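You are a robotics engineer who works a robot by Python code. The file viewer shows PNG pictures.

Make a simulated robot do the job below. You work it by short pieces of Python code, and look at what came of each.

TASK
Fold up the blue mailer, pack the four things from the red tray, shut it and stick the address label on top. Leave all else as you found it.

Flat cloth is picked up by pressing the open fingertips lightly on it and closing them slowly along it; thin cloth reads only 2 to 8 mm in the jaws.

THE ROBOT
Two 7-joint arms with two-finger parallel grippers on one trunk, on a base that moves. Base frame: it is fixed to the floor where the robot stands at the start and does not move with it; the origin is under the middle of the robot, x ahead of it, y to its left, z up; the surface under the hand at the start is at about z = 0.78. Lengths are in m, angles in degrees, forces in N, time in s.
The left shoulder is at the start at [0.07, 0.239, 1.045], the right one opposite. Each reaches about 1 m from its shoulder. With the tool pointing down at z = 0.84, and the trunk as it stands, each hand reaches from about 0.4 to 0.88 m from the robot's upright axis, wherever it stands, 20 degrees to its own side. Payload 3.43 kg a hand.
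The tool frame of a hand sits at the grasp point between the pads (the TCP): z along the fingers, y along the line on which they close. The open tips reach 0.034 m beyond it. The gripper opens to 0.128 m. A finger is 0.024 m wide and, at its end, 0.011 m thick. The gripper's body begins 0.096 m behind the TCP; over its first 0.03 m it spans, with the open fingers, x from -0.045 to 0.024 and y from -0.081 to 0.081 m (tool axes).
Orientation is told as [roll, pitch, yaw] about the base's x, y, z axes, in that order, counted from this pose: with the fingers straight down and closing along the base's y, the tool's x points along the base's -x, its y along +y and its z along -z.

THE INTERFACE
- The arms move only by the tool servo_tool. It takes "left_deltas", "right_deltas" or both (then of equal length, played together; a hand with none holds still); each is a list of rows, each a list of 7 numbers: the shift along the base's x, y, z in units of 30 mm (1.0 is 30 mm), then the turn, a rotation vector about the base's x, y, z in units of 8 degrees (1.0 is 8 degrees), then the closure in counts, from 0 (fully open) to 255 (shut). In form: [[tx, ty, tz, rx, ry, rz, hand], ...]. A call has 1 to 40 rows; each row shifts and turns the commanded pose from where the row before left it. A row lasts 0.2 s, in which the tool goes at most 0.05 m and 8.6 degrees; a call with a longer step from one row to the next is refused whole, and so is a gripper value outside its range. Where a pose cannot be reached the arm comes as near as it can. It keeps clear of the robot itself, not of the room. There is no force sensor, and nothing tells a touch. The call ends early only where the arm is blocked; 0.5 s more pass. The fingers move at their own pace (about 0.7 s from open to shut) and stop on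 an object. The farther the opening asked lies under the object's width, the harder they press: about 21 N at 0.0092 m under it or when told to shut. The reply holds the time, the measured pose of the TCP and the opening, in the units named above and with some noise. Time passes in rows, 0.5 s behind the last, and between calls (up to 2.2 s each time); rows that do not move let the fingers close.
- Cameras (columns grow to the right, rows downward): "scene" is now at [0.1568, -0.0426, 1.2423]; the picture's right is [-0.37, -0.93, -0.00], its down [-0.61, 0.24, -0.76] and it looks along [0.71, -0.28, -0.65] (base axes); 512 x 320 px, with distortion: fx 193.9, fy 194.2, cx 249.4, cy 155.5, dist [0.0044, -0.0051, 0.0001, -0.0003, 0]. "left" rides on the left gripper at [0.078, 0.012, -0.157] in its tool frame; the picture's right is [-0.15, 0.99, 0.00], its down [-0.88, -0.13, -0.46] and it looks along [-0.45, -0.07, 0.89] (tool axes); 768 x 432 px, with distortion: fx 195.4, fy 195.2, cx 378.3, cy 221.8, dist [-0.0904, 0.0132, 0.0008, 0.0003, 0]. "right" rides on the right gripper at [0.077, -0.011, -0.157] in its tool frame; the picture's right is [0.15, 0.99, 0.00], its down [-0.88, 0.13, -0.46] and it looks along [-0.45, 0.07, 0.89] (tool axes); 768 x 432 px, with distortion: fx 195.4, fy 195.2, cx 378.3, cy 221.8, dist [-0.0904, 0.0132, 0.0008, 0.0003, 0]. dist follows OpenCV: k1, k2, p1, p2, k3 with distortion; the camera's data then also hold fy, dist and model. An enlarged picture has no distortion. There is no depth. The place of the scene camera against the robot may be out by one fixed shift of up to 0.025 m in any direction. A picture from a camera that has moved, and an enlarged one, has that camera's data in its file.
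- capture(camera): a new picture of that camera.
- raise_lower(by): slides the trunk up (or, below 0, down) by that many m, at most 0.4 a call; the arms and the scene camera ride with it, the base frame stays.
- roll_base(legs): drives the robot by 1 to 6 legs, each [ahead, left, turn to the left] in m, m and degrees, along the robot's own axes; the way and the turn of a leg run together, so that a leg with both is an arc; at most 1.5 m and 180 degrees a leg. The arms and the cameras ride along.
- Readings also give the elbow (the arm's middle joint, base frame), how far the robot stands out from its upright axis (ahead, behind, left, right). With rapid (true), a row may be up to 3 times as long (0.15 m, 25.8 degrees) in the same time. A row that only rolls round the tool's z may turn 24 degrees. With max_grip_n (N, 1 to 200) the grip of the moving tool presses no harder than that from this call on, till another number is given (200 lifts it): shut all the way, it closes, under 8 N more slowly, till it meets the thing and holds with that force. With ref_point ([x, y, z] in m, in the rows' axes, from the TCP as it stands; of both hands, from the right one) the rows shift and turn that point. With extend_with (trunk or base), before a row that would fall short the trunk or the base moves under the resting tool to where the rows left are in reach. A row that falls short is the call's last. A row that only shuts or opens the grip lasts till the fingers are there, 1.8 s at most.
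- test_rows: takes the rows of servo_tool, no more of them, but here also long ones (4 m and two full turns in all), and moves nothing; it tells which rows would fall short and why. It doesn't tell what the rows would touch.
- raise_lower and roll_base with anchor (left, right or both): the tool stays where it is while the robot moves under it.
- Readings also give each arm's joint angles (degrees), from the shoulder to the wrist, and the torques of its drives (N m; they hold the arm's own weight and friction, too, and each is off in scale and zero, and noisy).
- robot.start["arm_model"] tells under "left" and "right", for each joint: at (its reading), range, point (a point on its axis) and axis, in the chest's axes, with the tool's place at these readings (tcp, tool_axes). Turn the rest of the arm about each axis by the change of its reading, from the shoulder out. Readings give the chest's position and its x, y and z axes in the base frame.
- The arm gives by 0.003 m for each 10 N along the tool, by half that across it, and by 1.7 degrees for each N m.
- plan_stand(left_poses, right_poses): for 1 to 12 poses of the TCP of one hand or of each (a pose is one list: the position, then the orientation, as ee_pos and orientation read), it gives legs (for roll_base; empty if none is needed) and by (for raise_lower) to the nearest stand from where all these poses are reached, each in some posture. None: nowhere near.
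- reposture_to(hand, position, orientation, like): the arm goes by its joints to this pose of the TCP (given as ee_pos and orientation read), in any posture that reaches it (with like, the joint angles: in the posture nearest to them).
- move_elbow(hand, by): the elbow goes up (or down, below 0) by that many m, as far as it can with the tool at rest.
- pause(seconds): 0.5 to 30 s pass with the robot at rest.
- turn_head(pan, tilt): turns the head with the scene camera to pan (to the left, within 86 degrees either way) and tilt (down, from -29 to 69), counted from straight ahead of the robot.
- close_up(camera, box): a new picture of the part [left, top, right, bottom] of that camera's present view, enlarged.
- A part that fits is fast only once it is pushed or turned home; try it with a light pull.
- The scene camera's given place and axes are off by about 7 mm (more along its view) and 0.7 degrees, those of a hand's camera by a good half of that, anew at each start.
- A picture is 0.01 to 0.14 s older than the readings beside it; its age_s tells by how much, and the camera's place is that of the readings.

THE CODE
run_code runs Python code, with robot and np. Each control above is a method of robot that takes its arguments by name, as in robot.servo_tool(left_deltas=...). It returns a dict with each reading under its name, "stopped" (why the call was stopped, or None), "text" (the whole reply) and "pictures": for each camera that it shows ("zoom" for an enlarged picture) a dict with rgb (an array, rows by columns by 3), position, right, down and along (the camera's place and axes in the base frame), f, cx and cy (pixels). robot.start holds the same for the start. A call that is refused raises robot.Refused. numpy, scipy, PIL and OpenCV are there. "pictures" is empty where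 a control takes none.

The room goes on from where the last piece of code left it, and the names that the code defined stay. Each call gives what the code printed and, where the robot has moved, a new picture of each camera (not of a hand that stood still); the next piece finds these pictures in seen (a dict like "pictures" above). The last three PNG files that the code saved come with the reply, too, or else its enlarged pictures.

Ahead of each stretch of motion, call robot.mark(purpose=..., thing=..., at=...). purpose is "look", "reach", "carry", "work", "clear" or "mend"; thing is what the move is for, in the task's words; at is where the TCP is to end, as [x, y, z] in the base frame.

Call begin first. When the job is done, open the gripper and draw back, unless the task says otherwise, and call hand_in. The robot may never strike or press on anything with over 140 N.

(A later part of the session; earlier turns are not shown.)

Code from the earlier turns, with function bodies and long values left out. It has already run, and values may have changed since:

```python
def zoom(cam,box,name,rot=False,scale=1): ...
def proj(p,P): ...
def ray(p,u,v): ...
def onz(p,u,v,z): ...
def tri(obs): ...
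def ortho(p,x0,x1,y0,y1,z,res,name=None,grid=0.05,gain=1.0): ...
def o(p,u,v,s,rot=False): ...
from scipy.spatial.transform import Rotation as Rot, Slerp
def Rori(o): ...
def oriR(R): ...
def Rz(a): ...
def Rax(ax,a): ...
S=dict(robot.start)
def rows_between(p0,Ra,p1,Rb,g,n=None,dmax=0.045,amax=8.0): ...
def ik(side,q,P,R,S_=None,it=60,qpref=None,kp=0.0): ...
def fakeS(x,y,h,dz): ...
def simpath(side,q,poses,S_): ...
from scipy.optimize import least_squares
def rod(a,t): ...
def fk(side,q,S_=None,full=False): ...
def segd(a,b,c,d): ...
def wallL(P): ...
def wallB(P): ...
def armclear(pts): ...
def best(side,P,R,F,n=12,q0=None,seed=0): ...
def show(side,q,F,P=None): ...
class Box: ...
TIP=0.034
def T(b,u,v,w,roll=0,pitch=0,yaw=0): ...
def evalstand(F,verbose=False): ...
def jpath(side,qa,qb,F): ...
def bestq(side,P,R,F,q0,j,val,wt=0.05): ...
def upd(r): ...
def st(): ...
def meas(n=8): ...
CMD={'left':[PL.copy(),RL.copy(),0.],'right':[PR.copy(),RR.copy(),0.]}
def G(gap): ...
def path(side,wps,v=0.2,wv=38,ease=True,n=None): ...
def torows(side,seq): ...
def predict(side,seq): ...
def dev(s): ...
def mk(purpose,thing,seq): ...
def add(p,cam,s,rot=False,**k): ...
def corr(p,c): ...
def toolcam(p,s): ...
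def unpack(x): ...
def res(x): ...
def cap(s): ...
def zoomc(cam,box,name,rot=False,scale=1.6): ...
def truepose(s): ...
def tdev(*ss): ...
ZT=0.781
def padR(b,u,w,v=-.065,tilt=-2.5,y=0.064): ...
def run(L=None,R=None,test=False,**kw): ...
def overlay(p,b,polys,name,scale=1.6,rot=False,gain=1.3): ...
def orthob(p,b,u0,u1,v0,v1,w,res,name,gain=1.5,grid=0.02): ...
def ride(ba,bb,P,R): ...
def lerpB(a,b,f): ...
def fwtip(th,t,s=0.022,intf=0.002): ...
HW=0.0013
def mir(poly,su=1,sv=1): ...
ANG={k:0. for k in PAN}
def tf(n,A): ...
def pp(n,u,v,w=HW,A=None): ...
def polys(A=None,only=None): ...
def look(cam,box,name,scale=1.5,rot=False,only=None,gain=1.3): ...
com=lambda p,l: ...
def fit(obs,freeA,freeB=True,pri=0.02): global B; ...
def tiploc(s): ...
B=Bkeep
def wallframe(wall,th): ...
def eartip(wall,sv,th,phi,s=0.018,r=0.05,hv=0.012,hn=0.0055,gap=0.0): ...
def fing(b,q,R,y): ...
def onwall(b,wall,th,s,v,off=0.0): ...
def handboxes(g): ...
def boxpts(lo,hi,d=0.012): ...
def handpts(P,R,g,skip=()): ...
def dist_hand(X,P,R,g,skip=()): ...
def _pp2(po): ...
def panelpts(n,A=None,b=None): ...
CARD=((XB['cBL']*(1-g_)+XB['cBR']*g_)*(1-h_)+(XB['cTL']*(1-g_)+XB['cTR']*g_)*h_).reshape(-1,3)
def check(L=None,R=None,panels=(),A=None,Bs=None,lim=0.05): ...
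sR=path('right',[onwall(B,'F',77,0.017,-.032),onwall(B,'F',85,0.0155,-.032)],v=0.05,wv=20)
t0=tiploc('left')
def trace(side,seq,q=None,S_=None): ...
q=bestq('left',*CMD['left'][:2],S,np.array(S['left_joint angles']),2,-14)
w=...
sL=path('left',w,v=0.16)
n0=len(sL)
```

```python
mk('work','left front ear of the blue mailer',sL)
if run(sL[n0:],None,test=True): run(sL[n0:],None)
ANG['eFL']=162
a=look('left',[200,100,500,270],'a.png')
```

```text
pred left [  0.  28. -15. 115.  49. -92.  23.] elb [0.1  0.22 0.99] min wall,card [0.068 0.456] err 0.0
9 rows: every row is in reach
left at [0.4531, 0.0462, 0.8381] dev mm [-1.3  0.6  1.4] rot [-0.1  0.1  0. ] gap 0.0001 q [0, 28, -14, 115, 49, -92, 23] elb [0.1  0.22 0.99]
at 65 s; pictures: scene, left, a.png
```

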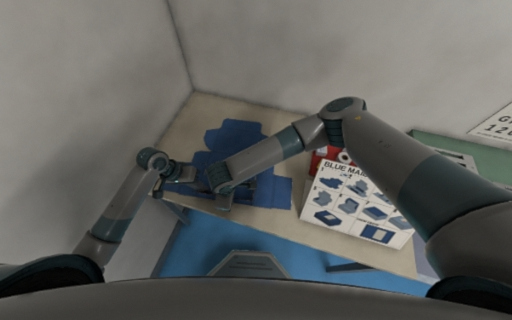

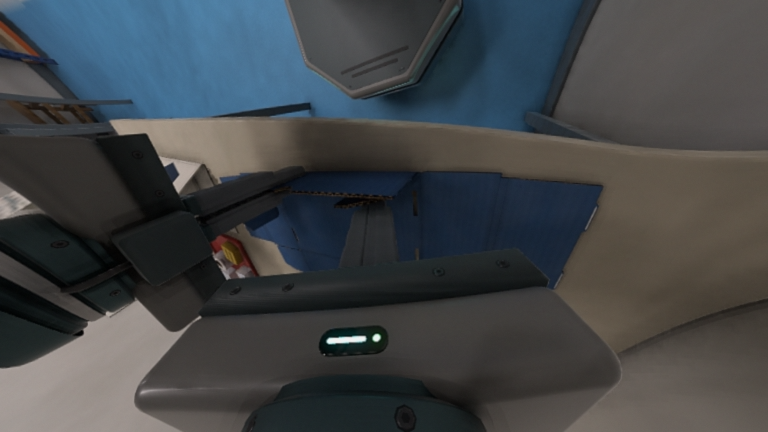

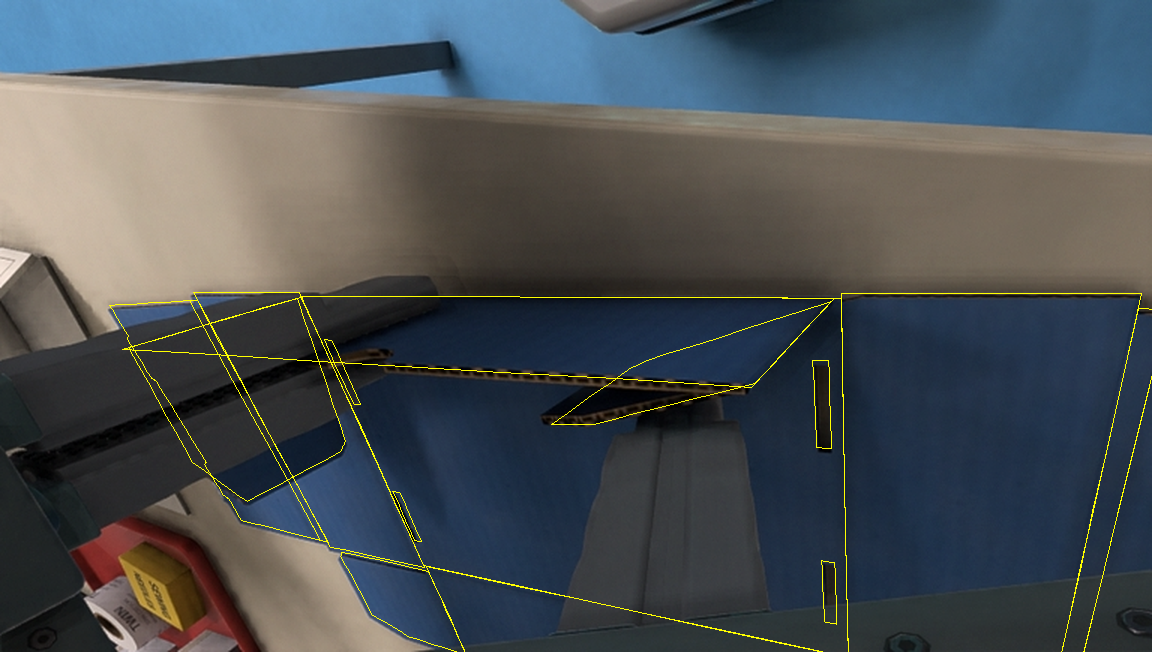

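```python
class Fr(Box):
    def __init__(s,c,R): s.c=c;s.R=R;s.a=0
def rolled(b,rho,lift=0.002):
    piv=np.array([0,-.1175 if rho>0 else .1175,0]);Rr=Rax([1,0,0],rho)
    return Fr(b.P(*(piv-Rr@piv))+np.array([0,0,lift*min(1,abs(rho)/10)]),b.R@Rr)
ANG['eFL']=86;ANG['F']=90
t0=tiploc('left');print(t0)
sL=path('left',[T(B,t0[0]+.004,t0[1]+.03,0.092,-24,-8),T(B,-.11,.13,0.095,-15,-18),T(B,-.155,.15,0.06,-8,-22)],v=0.16)
rhos=[0]*(len(sL)-2)+[3,10,18,26,33,38,40,40,37,30,22,14,6,-2,-10,-18,-26,-33,-38,-40,-40,-37,-30,-22,-14,-7,-2,0]
Bs=[rolled(B,r) for r in rhos]
sR=[onwall(b,'F',90,0.017,-.032)+(255.,) for b in Bs]
sR[0]=onwall(B,'F',87,0.0165,-.032)+(255.,)
As=[]
for r in rhos:
    A=dict(ANG);k='R' if r>0 else 'L'
    for n in('o','eK','d'): A[n+k]=abs(r)
    As.append(A)
k=len(sL)
check(sL[-1:],sR[k:],['oL','iL','eFL','oR','iR'],As[k:],Bs[k:],lim=0.08);check(sL,sR[:k+3],['oL','iL','F'],As,Bs)
print('blank-card',min(np.linalg.norm(panelpts('iR',A,b)[::7,None]-CARD[None,::3],axis=2).min() for A,b in zip(As,Bs)))
run(sL,sR,test=True);trace('right',sR[::3]);
```

```text
[-0.0494  0.0718  0.0248]
{'L-R': (0.017, 20, 'body'), 'L-oL': (0.066, 9, 'tip'), 'L-iL': (0.077, 9, 'tip'), 'L-eFL': (0.067, 13, 'tip'), 'R-card': (0.038, 5, 'cam'), 'R-table(body)': (0.052, 25, ''), 'R-oR': (0.075, 0, 'tip')}
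{'L-R': (0.048, 0, 'flange'), 'L-oL': (0.044, 0, 'tip'), 'L-F': (0.011, 0, 'fin'), 'R-F': (-0.004, 0, 'fin')}
blank-card 0.044748655908444956
 pred left [-28.  34.  -4. 139.  26. -79.  24.] elb [-0.08  0.24  1.04] min wall,card [0.083 0.467] err 0.0
 pred right [  55.    4. -101.   99.   54.  -84.   16.] elb [ 0.51 -0.4   1.13] min wall,card [0.194 0.051] err 0.0152
34 rows: right hand would fall short: row 25, 26 (row 25: the arm would meet the robot's body; short by 0.01 m and 3.0 degrees; another posture of the arm reaches the last pose; with extend_with the robot looks for a place from which the rows are in reach)
0 [  67   -1 -117  100   59  -71   28] [ 0.547 -0.359  1.198] [0.388 0.106] 0.0
1 [  68    0 -116   98   62  -70   24] [ 0.549 -0.364  1.199] [0.386 0.105] 0.0
2 [  68    2 -115  101   60  -68   25] [ 0.552 -0.379  1.2  ] [0.401 0.101] 0.0
3 [  65   19 -113  115   41  -51   28] [ 0.549 -0.509  1.189] [0.521 0.067] 0.0
4 [  60   30 -111  119   31  -36   27] [ 0.519 -0.587  1.173] [0.591 0.052] 0.0
5 [  64   22 -113  117   38  -47   28] [ 0.544 -0.531  1.187] [0.541 0.063] 0.0
6 [  69    3 -117  103   59  -64   27] [ 0.559 -0.389  1.211] [0.417 0.105] 0.0
7 [  74  -14 -117   86   81  -83   21] [ 0.533 -0.265  1.247] [0.29  0.187] 0.0
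8 [  61  -23 -101   65   71 -115   10] [ 0.465 -0.208  1.182] [0.194 0.18 ] 0.009
9 [  60  -23 -101   65   70 -115   10] [ 0.463 -0.208  1.18 ] [0.194 0.179] 0.006
10 [ 58  -6 -99  90  62 -98  16] [ 0.507 -0.325  1.146] [0.312 0.078] 0.0
11 [ 54   4 -99  98  53 -85  15] [ 0.508 -0.399  1.12 ] [0.386 0.047] 0.0
at 65 s; pictures: scene
```

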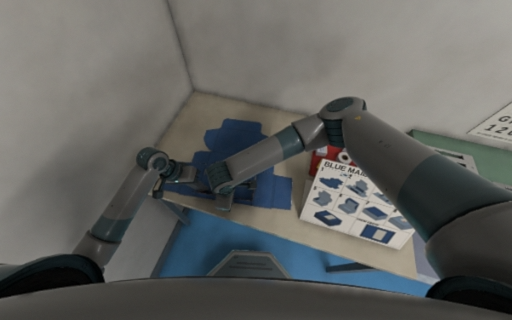

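```python
def rolled(b,rho,lift=0.002,du=0.0):
    piv=np.array([0,-.1175 if rho>0 else .1175,0]);Rr=Rax([1,0,0],rho)
    sh=0.03*rho/40 if rho>0 else 0.075*rho/37
    return Fr(b.P(*(piv-Rr@piv+np.array([du,sh,0])))+np.array([0,0,lift*min(1,abs(rho)/10)]),b.R@Rr)
k=len(sL)
rhos=[0]*(k-2)+[3,10,18,26,33,38,38,35,29,21,13,5,-3,-11,-19,-27,-33,-37,-37,-34,-28,-21,-14,-7,-2,0]
dus=np.clip((np.arange(len(rhos))-k+2)/10,0,1)*0.015
Bs=[rolled(B,r,du=d) for r,d in zip(rhos,dus)]
sR=[onwall(b,'F',90,0.017,-.032)+(255.,) for b in Bs]
sR[0]=onwall(B,'F',87,0.0165,-.032)+(255.,)
As=[]
for r in rhos:
    A=dict(ANG);kk='R' if r>0 else 'L'
    for n in('o','eK','d'): A[n+kk]=abs(r)
    As.append(A)
check(sL[-1:],sR[k:],['oL','iL','eFL','oR','iR'],As[k:],Bs[k:],lim=0.08)
print('blank-card',min(np.linalg.norm(panelpts('iR',A,b)[::7,None]-CARD[None,::3],axis=2).min() for A,b in zip(As,Bs)))
run(sL,sR,test=True);print(k,len(sR))
```

```text
{'L-R': (0.046, 16, 'body'), 'L-oL': (0.071, 0, 'tip'), 'L-eFL': (0.075, 0, 'tip'), 'R-card': (0.058, 4, 'cam'), 'R-table(body)': (0.052, 23, ''), 'R-oR': (0.075, 0, 'tip')}
blank-card 0.02784177617329246
 pred left [-28.  34.  -4. 139.  26. -79.  24.] elb [-0.08  0.24  1.04] min wall,card [0.083 0.467] err 0.0
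 pred right [  70.   -1. -118.   97.   65.  -67.   24.] elb [ 0.56 -0.36  1.22] min wall,card [0.257 0.052] err 0.0
32 rows: every row is in reach
8 32
at 65 s; pictures: scene
```

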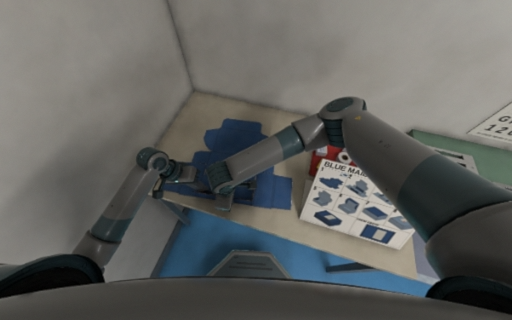

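```python
def rolled(b,rho,lift=0.002,du=0.0):
    piv=np.array([0,-.1175 if rho>0 else .1175,0]);Rr=Rax([1,0,0],rho)
    sh=0.03*rho/40 if rho>0 else -0.075*(rho/37)**2
    return Fr(b.P(*(piv-Rr@piv+np.array([du,sh,0])))+np.array([0,0,lift*min(1,abs(rho)/10)]),b.R@Rr)
Bs=[rolled(B,r,du=d) for r,d in zip(rhos,dus)]
sR=[onwall(b,'F',90,0.017,-.032)+(255.,) for b in Bs];sR[0]=onwall(B,'F',87,0.0165,-.032)+(255.,)
kp=k-2+6;print(rhos[kp-1])
mk('work','right side flap of the blue mailer',sR[:kp])
run(sL,sR[:kp]);B0=B;B=Bs[kp-1];ANG.update(As[kp-1])
a=look('left',[130,150,430,300],'a.png');b=look('scene',[170,100,330,230],'b.png',2.2);c=look('right',[100,0,560,280],'c.png');B=B0
```

```text
38
left at [0.3364, 0.1079, 0.8735] dev mm [-0.1 -1.9  1.3] rot [ 0.  -0.   0.1] gap 0.0001 q [-28, 34, -5, 140, 26, -80, 25] elb [-0.07  0.24  1.04]
right at [0.4449, -0.0957, 0.8773] dev mm [ 1.6 -1.4  0.4] rot [-0.6 -0.4  0.1] gap 0.0028 q [60, 25, -109, 116, 35, -41, 25] elb [ 0.53 -0.55  1.17]
at 68 s; pictures: scene, right, left, a.png, b.png, c.png
```

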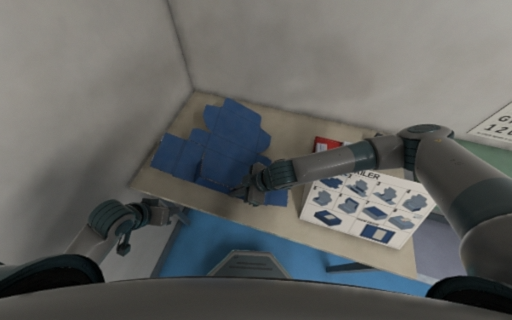

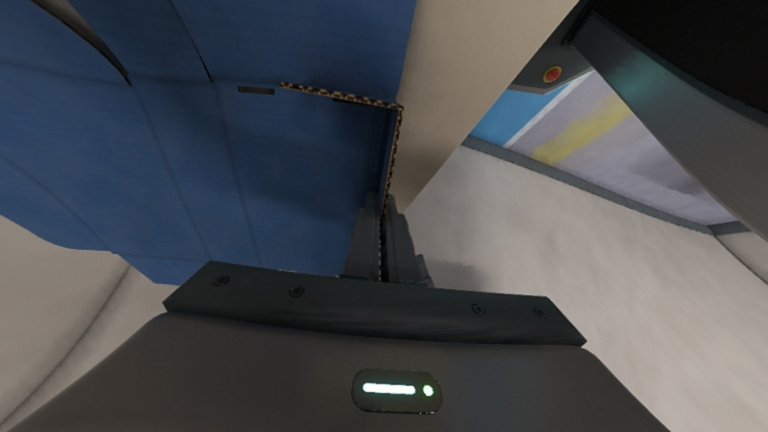

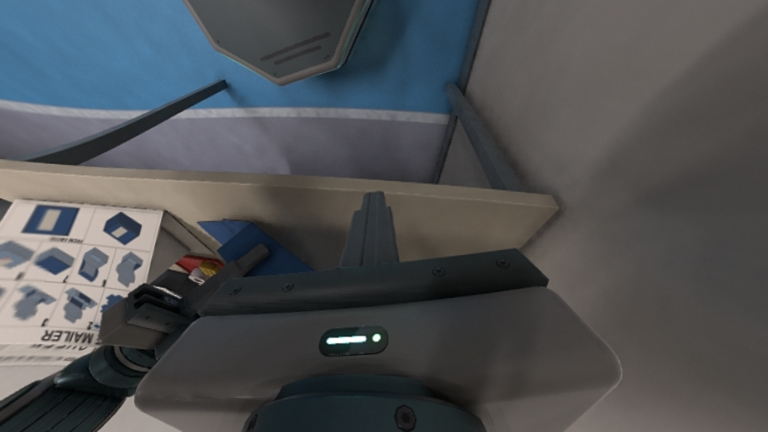

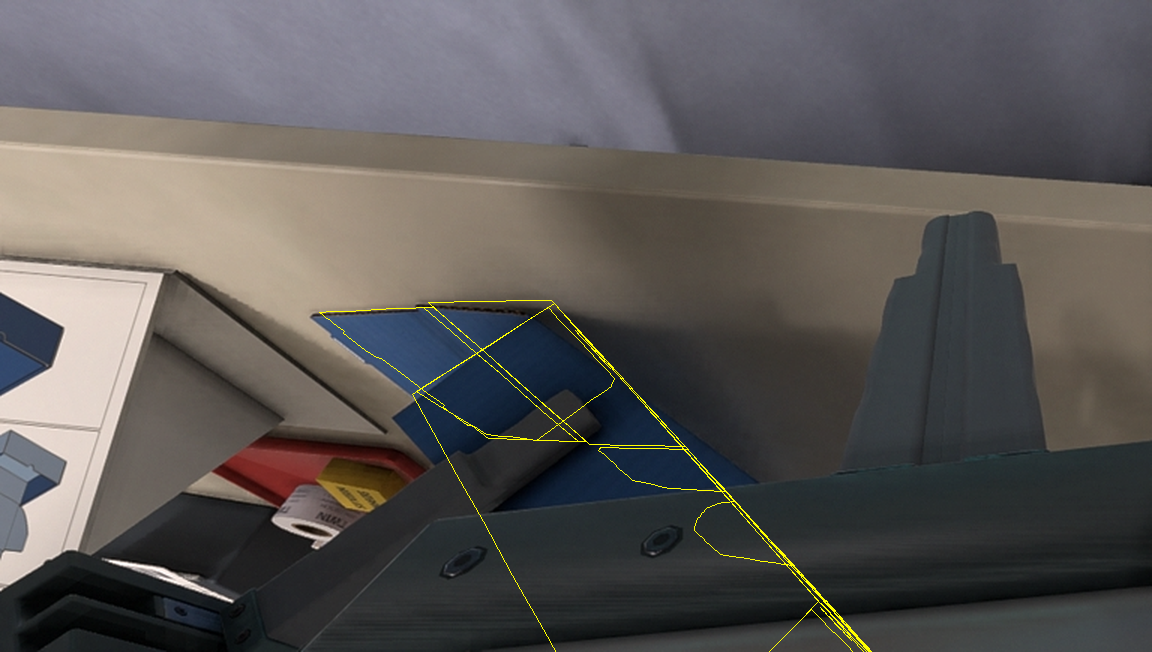

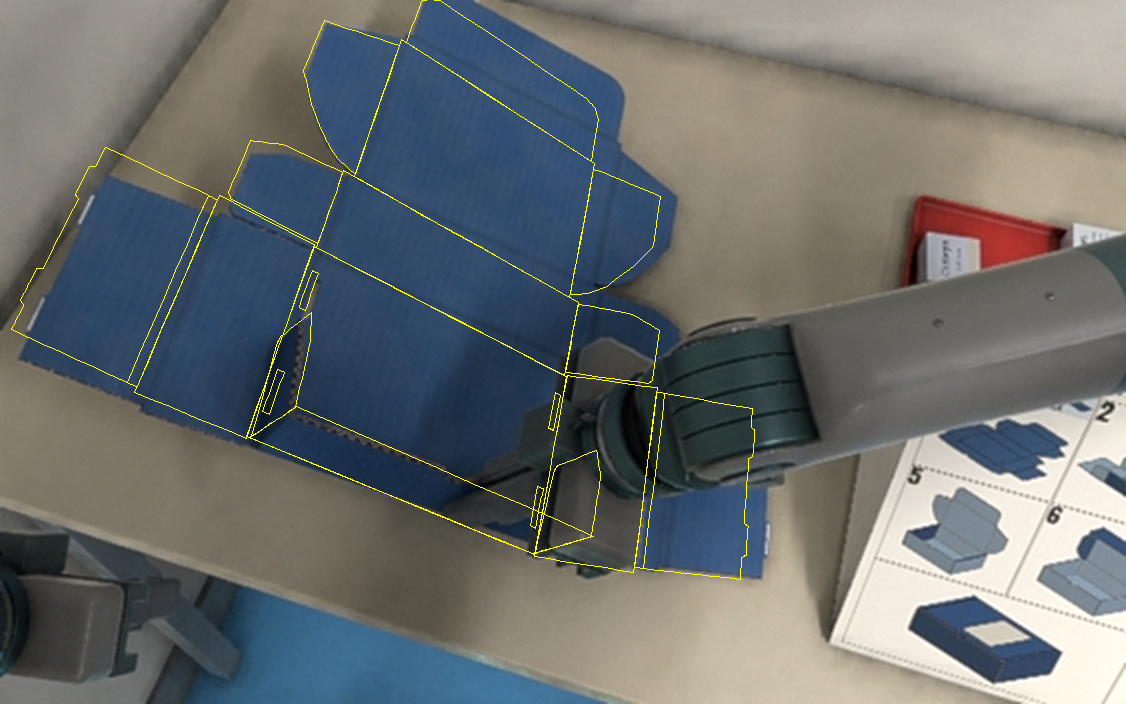

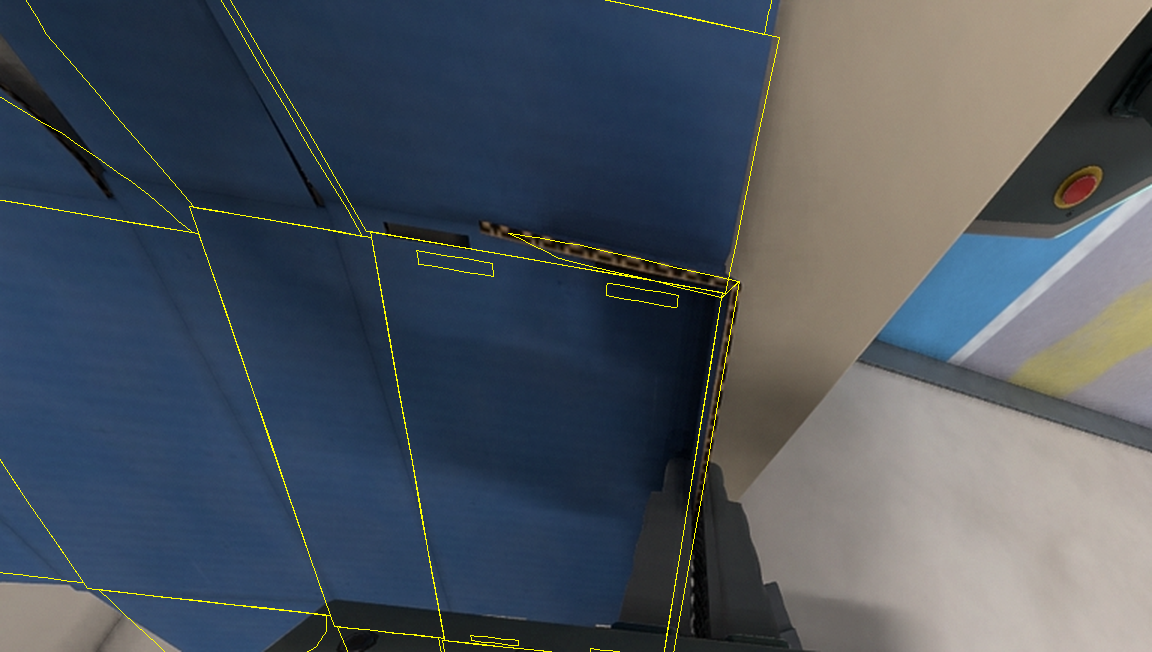

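```python
def fit6(obs,freeA,b0,extra=None):
    def mkx(x):
        b=Fr(b0.c+x[:3]*.001,b0.R@Rot.from_rotvec(x[3:6],degrees=True).as_matrix())
        A=dict(ANG);A.update({k:ANG[k]+x[6+i] for i,k in enumerate(freeA)});return b,A
    def rs(x):
        b,A=mkx(x);r=[]
        for (p,u,v),n,q in obs:
            X=b.P(*pp(n,q[0],q[1],HW,A));r+=list(np.cross(X-p['position'],ray(p,u,v))*1000*(0.4 if p['rgb'].shape[1]==512 else 1))
        return np.r_[r,0.02*x,extra(b,A) if extra else []]
    s=least_squares(rs,np.zeros(6+len(freeA)),loss='soft_l1',f_scale=2);b,A=mkx(s.x)
    print('dpos',s.x[:3].round(1),'drot',s.x[3:6].round(1),{k:round(float(A[k]),1) for k in freeA},np.linalg.norm(rs(s.x)[:3*len(obs)].reshape(-1,3),axis=1).round(1));return b,A
cs=lambda p,l,s=2.2:[(o(p,u,v,s),n,q) for (u,v),n,q in l]
ob=com(c,[((738,282),'F',(-.1495,-.1155)),((385,222),'base',(.057,-.1135)),((322,207),'base',(.0765,-.1155)),((110,196),'K',(.1495,-.1155)),((773,36),'oR',(-.078,-.1925)),((480,227),'eFR',(-.132,-.1875))])+com(a,[((311,315),'iR',(-.071,-.2705)),((420,306),'oR',(-.078,-.1925)),((392,417),'F',(-.1495,-.1155)),((530,316),'base',(-.0765,-.1175))])+cs(b,[((111,177),'iL',(.071,.2705)),((19,356),'iL',(-.071,.2705)),((676,198),'dR',(.271,-.171)),((670,250),'dR',(.215,-.171)),((763,578),'iR',(-.071,-.2705)),((678,333),'eKR',(.132,-.1875)),((620,145),'lid',(.3,-.106)),((250,157),'eKL',(.132,.1875))])
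bb,AA=fit6(ob,['F','oR','sR','eKR','dR','K','oL'],Bs[kp-1])
for n,q in[('base',(-.0765,-.1175)),('base',(.0765,-.1175)),('oR',(-.078,-.1925)),('oR',(.078,-.1925)),('iR',(-.071,-.2705)),('iR',(.071,-.2705)),('eKR',(.13,-.1875)),('dR',(.215,-.171))]: print(n,q,round(bb.P(*pp(n,*q,HW,AA))[2]-ZT,4))
print(S['right_joint torques'])
```

```text
dpos [ 3.1 -4.8 -4.5] drot [-7.2 -1.5  0.7] {'F': 89.8, 'oR': 25.2, 'sR': 5.3, 'eKR': 18.0, 'dR': 4.8, 'K': 4.2, 'oL': -0.2} [ 1.2  2.5  2.   5.6 12.6  0.4  0.9  1.7  0.8  0.6  2.1  1.1  0.5  1.
  1.7  0.9  0.6  0.9]
base (-0.0765, -0.1175) 0.0086
base (0.0765, -0.1175) 0.0129
oR (-0.078, -0.1925) 0.0013
oR (0.078, -0.1925) 0.0056
iR (-0.071, -0.2705) 0.0011
iR (0.071, -0.2705) 0.005
eKR (0.13, -0.1875) 0.0028
dR (0.215, -0.171) 0.0029
[12.17, 1.13, 7.49, 5.67, 0.05, 0.72, 0.12]
at 68 s; pictures: none, as the robot has not moved
```

```python
Ph,Rh,_=CMD['right'];bnom=Bs[kp-1]
brel=Fr(bnom.c+np.array([0.003,-0.0048,-0.0045]),bnom.R@Rax([1,0,0],-7.2))
def handfor(b): return ride(brel,b,Ph,Rh)+(255.,)
Bn=B0.moved(0.018,-0.003)
def rolled2(rho,lift=0.002,extra=0):
    piv=np.array([0,-.1175 if rho>0 else .1175,0]);Rr=Rax([1,0,0],rho)
    sh=0.03*rho/38 if rho>0 else -0.075*(rho/42)**2
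    return Fr(Bn.P(*(piv-Rr@piv+np.array([0,sh,0])))+np.array([0,0,lift]),Bn.R@Rr)
rh=[33.5,36,37,37,33,26,18,10,2,-6,-14,-22,-29,-35,-39]
Bs2=[rolled2(r,0.004 if i==0 else 0.0015) for i,r in enumerate(rh)]
sR=[handfor(b) for b in Bs2]
print([(np.round((b[0]-a_[0])*1000).tolist()) for a_,b in zip([CMD['right']]+sR,sR)][:4])
check(None,sR,lim=0.08)
mk('work','left side flap of the blue mailer',sR)
if run(None,sR,test=True):
    run(None,sR);B=Bs2[-1];ANG.update({'oR':18,'eKR':15,'dR':4,'oL':37,'eKL':30,'dL':12,'K':5})
    a=look('left',[180,150,520,300],'a.png');b=look('scene',[150,90,330,230],'b.png',2.2);c=look('right',[100,0,560,280],'c.png')
```

```text
[[8.0, 4.0, -3.0], [0.0, -2.0, -1.0], [0.0, -1.0, 1.0], [0.0, 0.0, 0.0]]
{'L-R': (0.048, 14, 'body'), 'R-card': (0.041, 2, 'cam'), 'R-table(body)': (0.052, 8, '')}
 pred right [  76.  -17. -117.   81.   89.  -96.   18.] elb [ 0.53 -0.24  1.26] min wall,card [0.262 0.037] err 0.0
15 rows: every row is in reach
right at [0.45, -0.0758, 0.9136] dev mm [-0.2 -0.4 -1.1] rot [ 0.7  0.  -0.1] gap 0.0028 q [76, -16, -117, 82, 89, -95, 19] elb [ 0.53 -0.25  1.26]
at 71 s; pictures: scene, right, a.png, b.png, c.png
```

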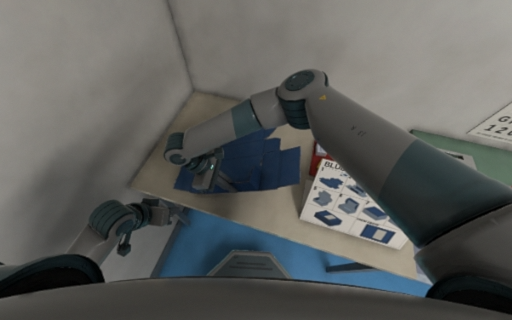

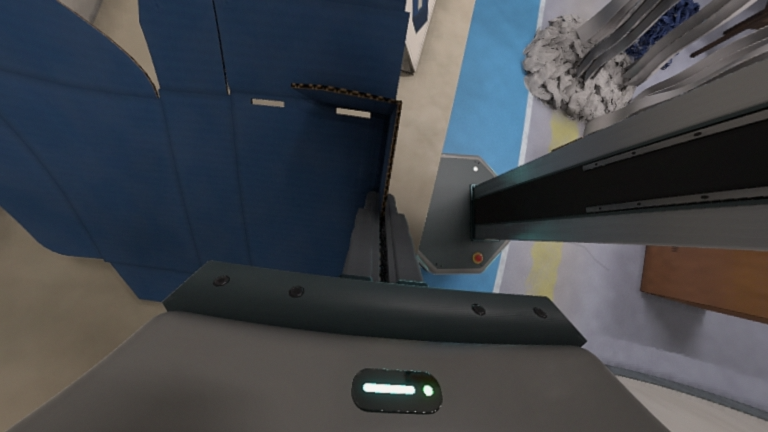

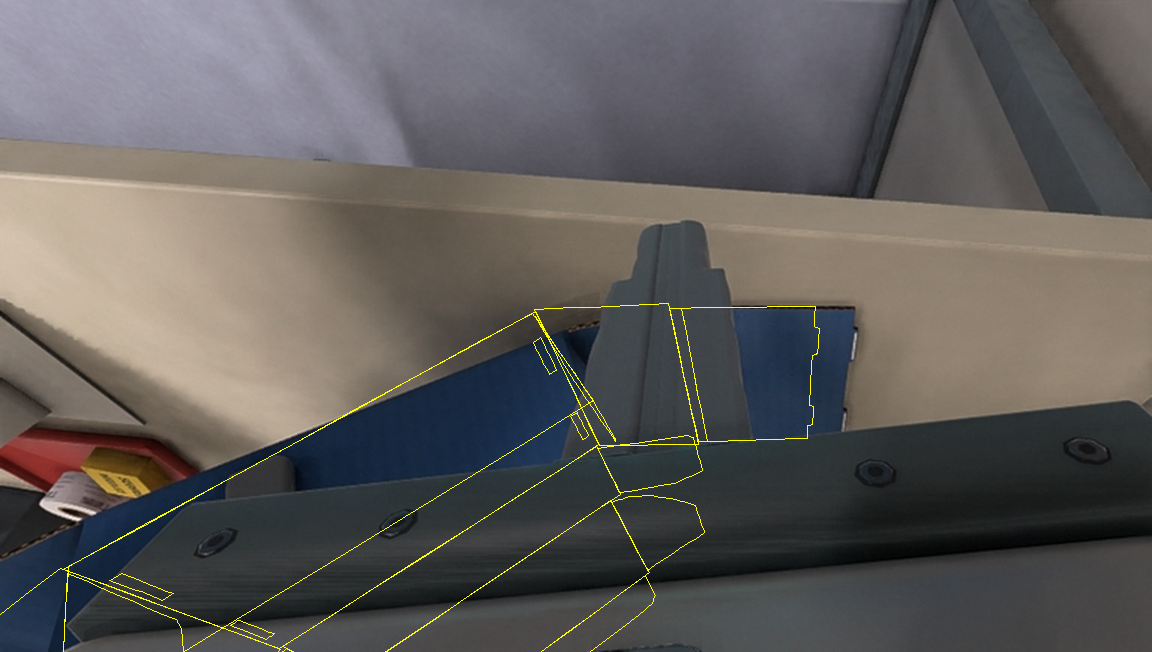

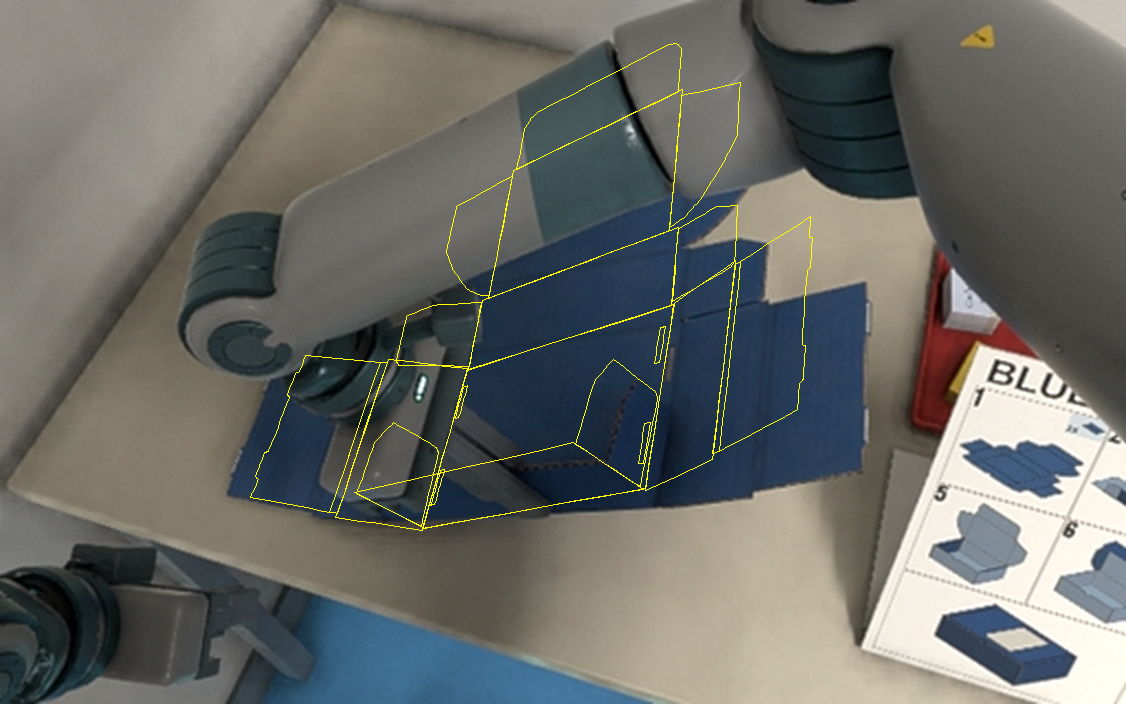

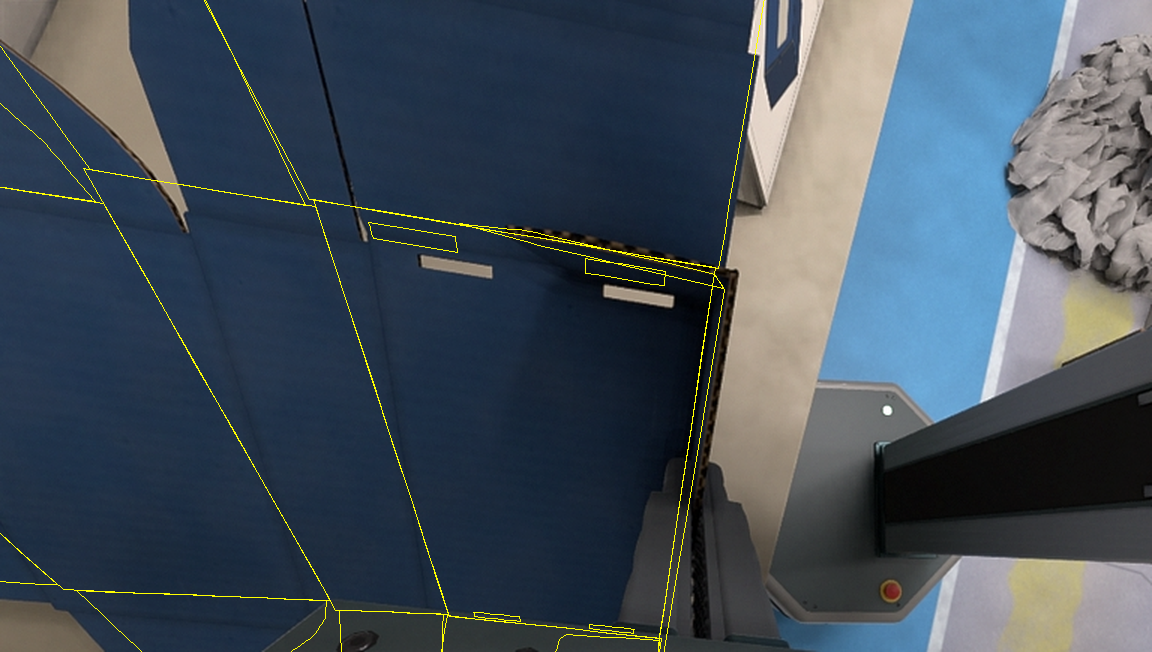

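```python
ANG.update({'oR':5,'eKR':5,'dR':0,'oL':20,'eKL':20,'dL':8,'K':0,'sR':0})
ob=com(c,[((735,273),'F',(-.1495,-.1155)),((420,254),'base',(.057,-.1135)),((493,267),'base',(.025,-.1135)),((674,296),'base',(-.057,-.1135)),((366,240),'base',(.0775,-.1155)),((187,213),'K',(.1495,-.1155)),((756,55),'oR',(-.078,-.1925)),((129,48),'eKR',(.1445,-.1625)),((55,602),'lid',(.3,.106))][:-1])+com(a,[((856,308),'iL',(-.071,.2705)),((565,332),'base',(-.0765,.1175))])+cs(b,[((866,283),'iR',(.071,-.2705)),((862,470),'iR',(-.071,-.2705)),((227,495),'iL',(-.071,.2705)),((769,244),'eKR',(.132,-.1875)),((752,495),'oR',(-.078,-.1925)),((772,303),'oR',(.078,-.1925))])
bb,AA=fit6(ob,['F','oR','eKR','K','oL'],Bs2[-1])
for n,q in[('base',(-.0765,.1175)),('base',(.0765,.1175)),('oL',(-.078,.1925)),('iL',(-.071,.2705)),('iL',(.071,.2705))]: print(n,q,round(bb.P(*pp(n,*q,HW,AA))[2]-ZT,4))
print(S['right_joint torques'])
B=bb;ANG.update(AA);overlay(b,B,polys(),'b.png',2.2);overlay(c,B,polys(),'c.png',1.5)
```

```text
dpos [-3.1  7.8 -3.1] drot [11.4  0.6  0. ] {'F': 88.7, 'oR': 7.0, 'eKR': 8.0, 'K': 2.5, 'oL': 20.5} [1.4 1.  0.8 0.7 1.  0.8 0.  0.5 0.7 0.6 1.2 1.  0.2 1.9 1.7 2. ]
base (-0.0765, 0.1175) 0.0197
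base (0.0765, 0.1175) 0.0185
oL (-0.078, 0.1925) 0.0105
iL (-0.071, 0.2705) 0.0008
iL (0.071, 0.2705) -0.0004
[14.05, -2.51, 6.96, 0.82, 0.32, -1.01, -0.06]
at 71 s; pictures: b.png, c.png
```

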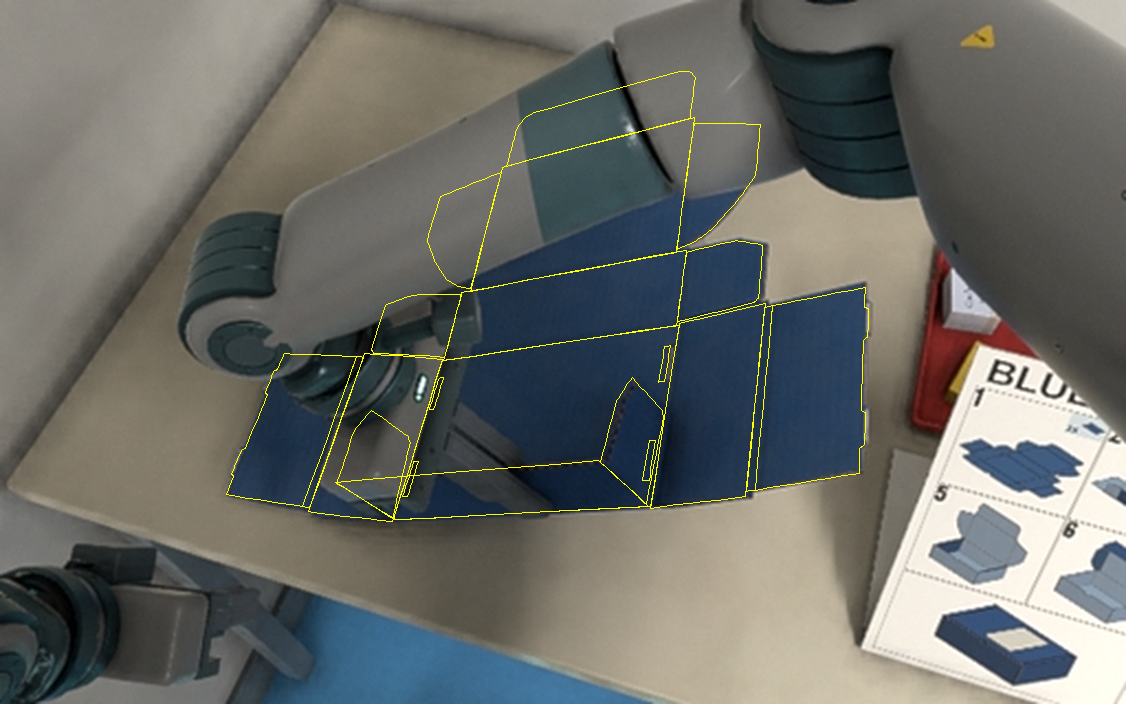

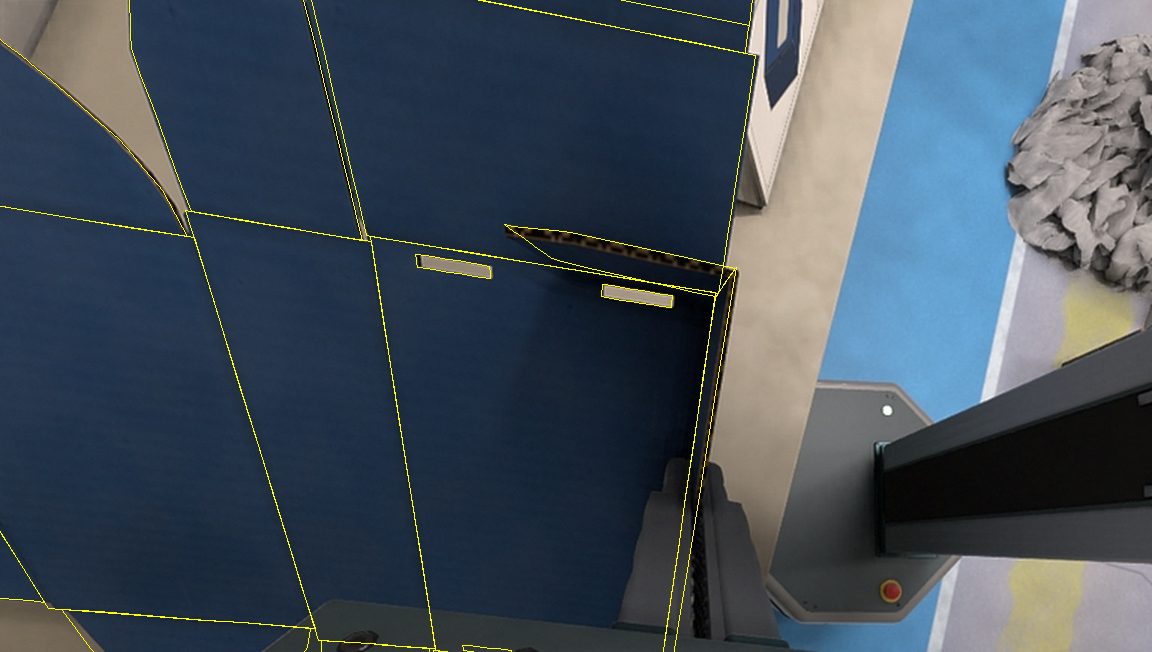

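```python
Ph,Rh,_=CMD['right'];pc=bb.loc(Ph+Rh[:,2]*0.006);print('pinch centre',pc.round(4),'blank',bb.c.round(4),Rot.from_matrix(bb.R).as_euler('xyz',degrees=True).round(1))
Bn=Box(0.527,-0.034,2.3)
def handat(rho,hr,lift,dv):
    piv=np.array([0,.1175,0]);Rr=Rax([1,0,0],rho)
    b=Fr(Bn.P(*(piv-Rr@piv+np.array([0,dv,lift]))),Bn.R@Rr);R=Bn.O(hr,0,90)
    return (b.P(-.0765,pc[1],pc[2])-R[:,2]*0.006,R,255.),b
cr=Bn.loc(bb.P(0,.1175,0));print('crease',cr.round(4),'hand',oriR(Rh))
d0=cr[1]-.1175
kf=[(-27.6,-32,.011,d0+.002),(-27.6,-33,.002,d0+.005),(-25.5,-33,0,d0+.012),(-23,-32,0,d0+.02),(-18,-26,0,-.018),(-12,-19,0,-.008),(-6,-12,0,-.002),(-1,-5,0,0),(0,0,-.001,0)]
out=[handat(*k_) for k_ in kf];sR=[x[0] for x in out]
print([(np.round((b_[0]-a_[0])*1000).tolist()) for a_,b_ in zip([CMD['right']]+sR,sR)])
print('wing tip y',[round(x[1].P(*pp('iR',-.07,-.2735))[1],3) for x in out])
check(None,sR,lim=0.06)
mk('work','left side flap of the blue mailer',sR)
if run(None,sR,test=True):
    run(None,sR);B=Bn;ANG.update({'oL':8,'eKL':8,'dL':0,'K':0,'F':90})
    a=look('left',[180,150,520,300],'a.png');b=look('scene',[150,90,330,230],'b.png',2.2);c=look('right',[100,0,560,280],'c.png')
```

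```text
pinch centre [-0.0769 -0.0304  0.0469] blank [ 0.5266 -0.0708  0.8533] [-27.6   0.5   2. ]
crease [-0.0017  0.0674  0.0179] hand [-6.36110936e-15  3.18000000e+01  9.22472483e+01]
[[2.0, 2.0, -8.0], [-0.0, 3.0, -9.0], [-0.0, 3.0, -6.0], [-0.0, 3.0, -5.0], [-0.0, 3.0, -10.0], [-0.0, 1.0, -13.0], [0.0, -2.0, -14.0], [0.0, -4.0, -13.0], [0.0, -1.0, -4.0]]
wing tip y [np.float64(-0.303), np.float64(-0.3), np.float64(-0.3), np.float64(-0.3), np.float64(-0.302), np.float64(-0.304), np.float64(-0.307), np.float64(-0.309), np.float64(-0.309)]
{'L-R': (0.036, 3, 'body'), 'R-table(body)': (0.052, 8, '')}
 pred right [  70.   -1. -118.   96.   65.  -67.   23.] elb [ 0.55 -0.35  1.22] min wall,card [0.251 0.122] err 0.0
9 rows: every row is in reach
right at [0.4532, -0.0651, 0.8329] dev mm [ 1.4  2.3 -0. ] rot [-0.6 -0.3  0. ] gap 0.0027 q [70, -2, -117, 96, 66, -68, 23] elb [ 0.55 -0.35  1.21]
at 74 s; pictures: scene, right, a.png, b.png, c.png
```

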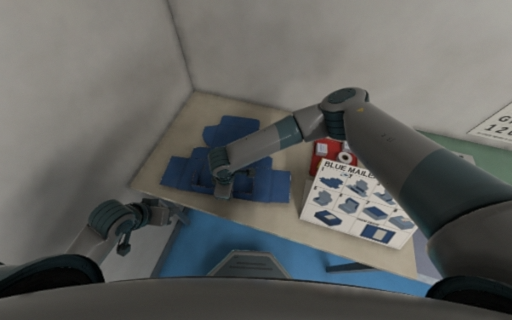

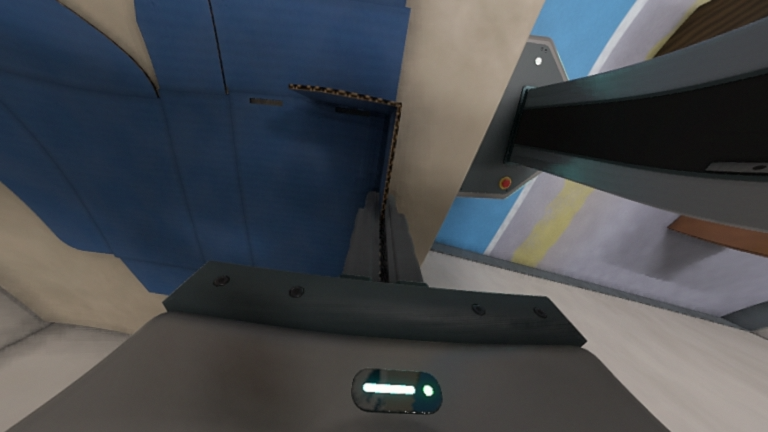

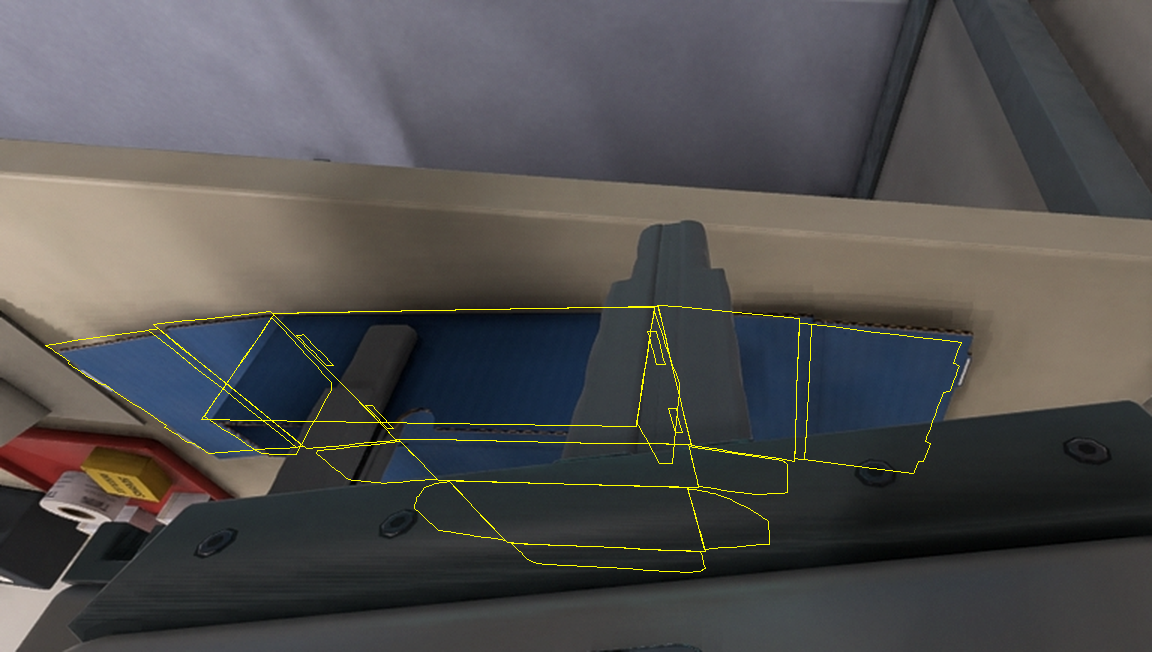

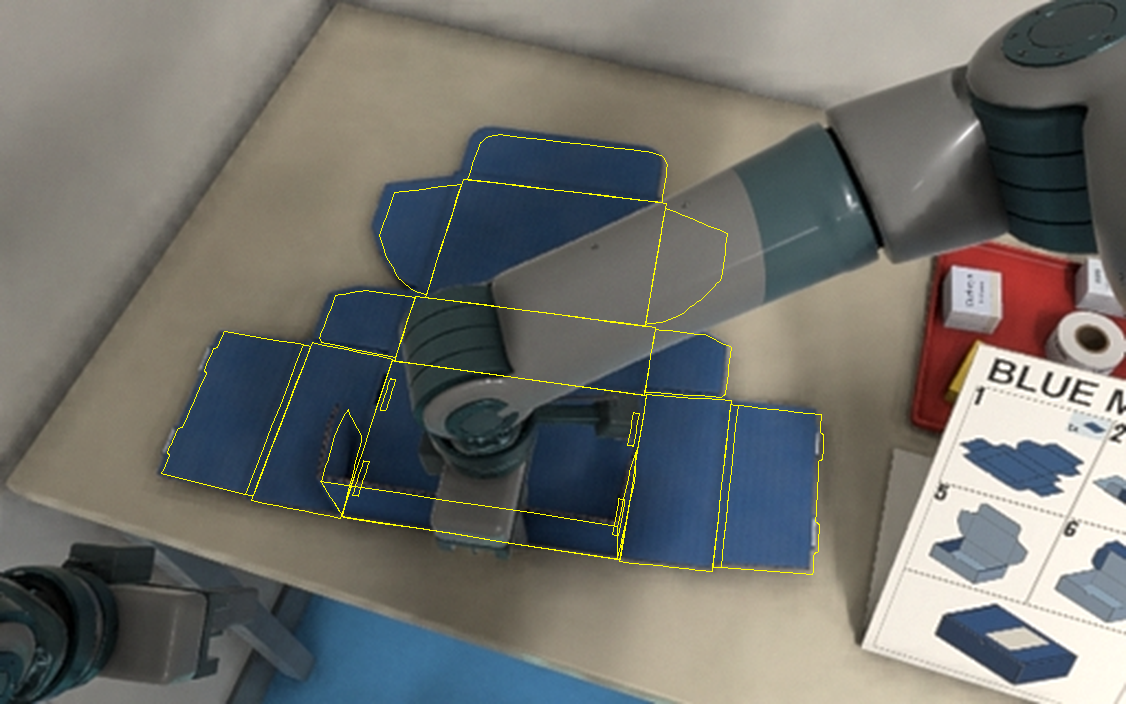

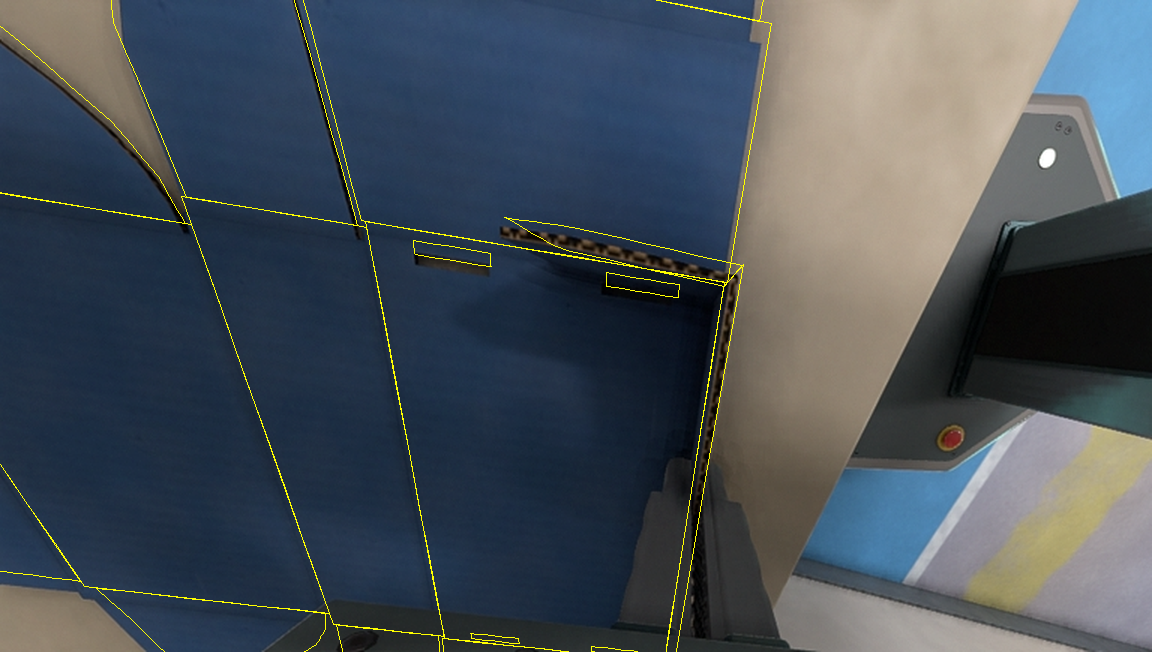

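```python
fit(com(c,[((735,277),'F',(-.1495,-.1155)),((415,253),'base',(.057,-.1135)),((358,237),'base',(.0775,-.1155)),((185,209),'K',(.1495,-.1155)),((762,43),'oR',(-.078,-.1925))])+com(a,[((972,332),'iL',(-.071,.2705)),((813,315),'oL',(-.078,.1925)),((50,347),'iR',(-.071,-.2705)),((213,423),'F',(-.1495,-.1155))]),['F','oL','oR'])
def padS(b,sv,u,v,w,tilt,gap,pitch=0):
    R=b.O(-sv*tilt,pitch,0);return b.P(u,sv*v,w)-R@np.array([0,sv*gap/2,TIP]),R,G(gap)
sL=path('left',[T(B,-.06,.21,0.075,-12,-5)+(G(0.03),),padS(B,1,.06,.21,.05,15,.05,6),padS(B,1,.108,.2,.022,15,.05,8)],v=0.2)
P,R,g=CMD['right'];sR=[(P-[0,0,0.0015],R,g),(P-[0,0,0.003],R,g)]
check(sL,sR,['oL','iL','eFL','eKL'])
mk('reach','left back ear of the blue mailer',sL)
if run(sL,sR,test=True): run(sL,sR)
a=look('left',[280,120,520,255],'a.png')
```

```text
B [ 0.5286 -0.0291] 2.11 {'F': 90.5, 'oL': 4.8, 'oR': 7.5} res mm [1.9 0.6 1.7 0.7 1.1 1.3 1.6 0.9 0.5]
{'L-table(body)': (0.049, 9, ''), 'L-oL': (0.026, 9, 'tip'), 'L-iL': (0.021, 8, 'tip'), 'L-eFL': (0.047, 6, 'tip'), 'L-eKL': (0.016, 9, 'tip'), 'R-table(body)': (0.049, 9, '')}
 pred left [  35.   25.  -25.   69.   49. -101.    7.] elb [0.32 0.23 1.07] min wall,card [0.033 0.523] err 0.0
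 pred right [  70.   -1. -117.   96.   65.  -67.   23.] elb [ 0.55 -0.35  1.21] min wall,card [0.377 0.118] err 0.0
10 rows: every row is in reach
left at [0.6355, 0.1598, 0.8407] dev mm [ 1.1  0.4 -1.3] rot [-0.2  0.4 -0. ] gap 0.0501 q [36, 25, -26, 68, 51, -100, 7] elb [0.33 0.23 1.07]
right at [0.4525, -0.0653, 0.8319] dev mm [0.7 2.1 2. ] rot [ 0.  -0.4  0. ] gap 0.0027 q [70, -2, -118, 96, 65, -67, 24] elb [ 0.55 -0.36  1.21]
at 76 s; pictures: scene, left, a.png
```

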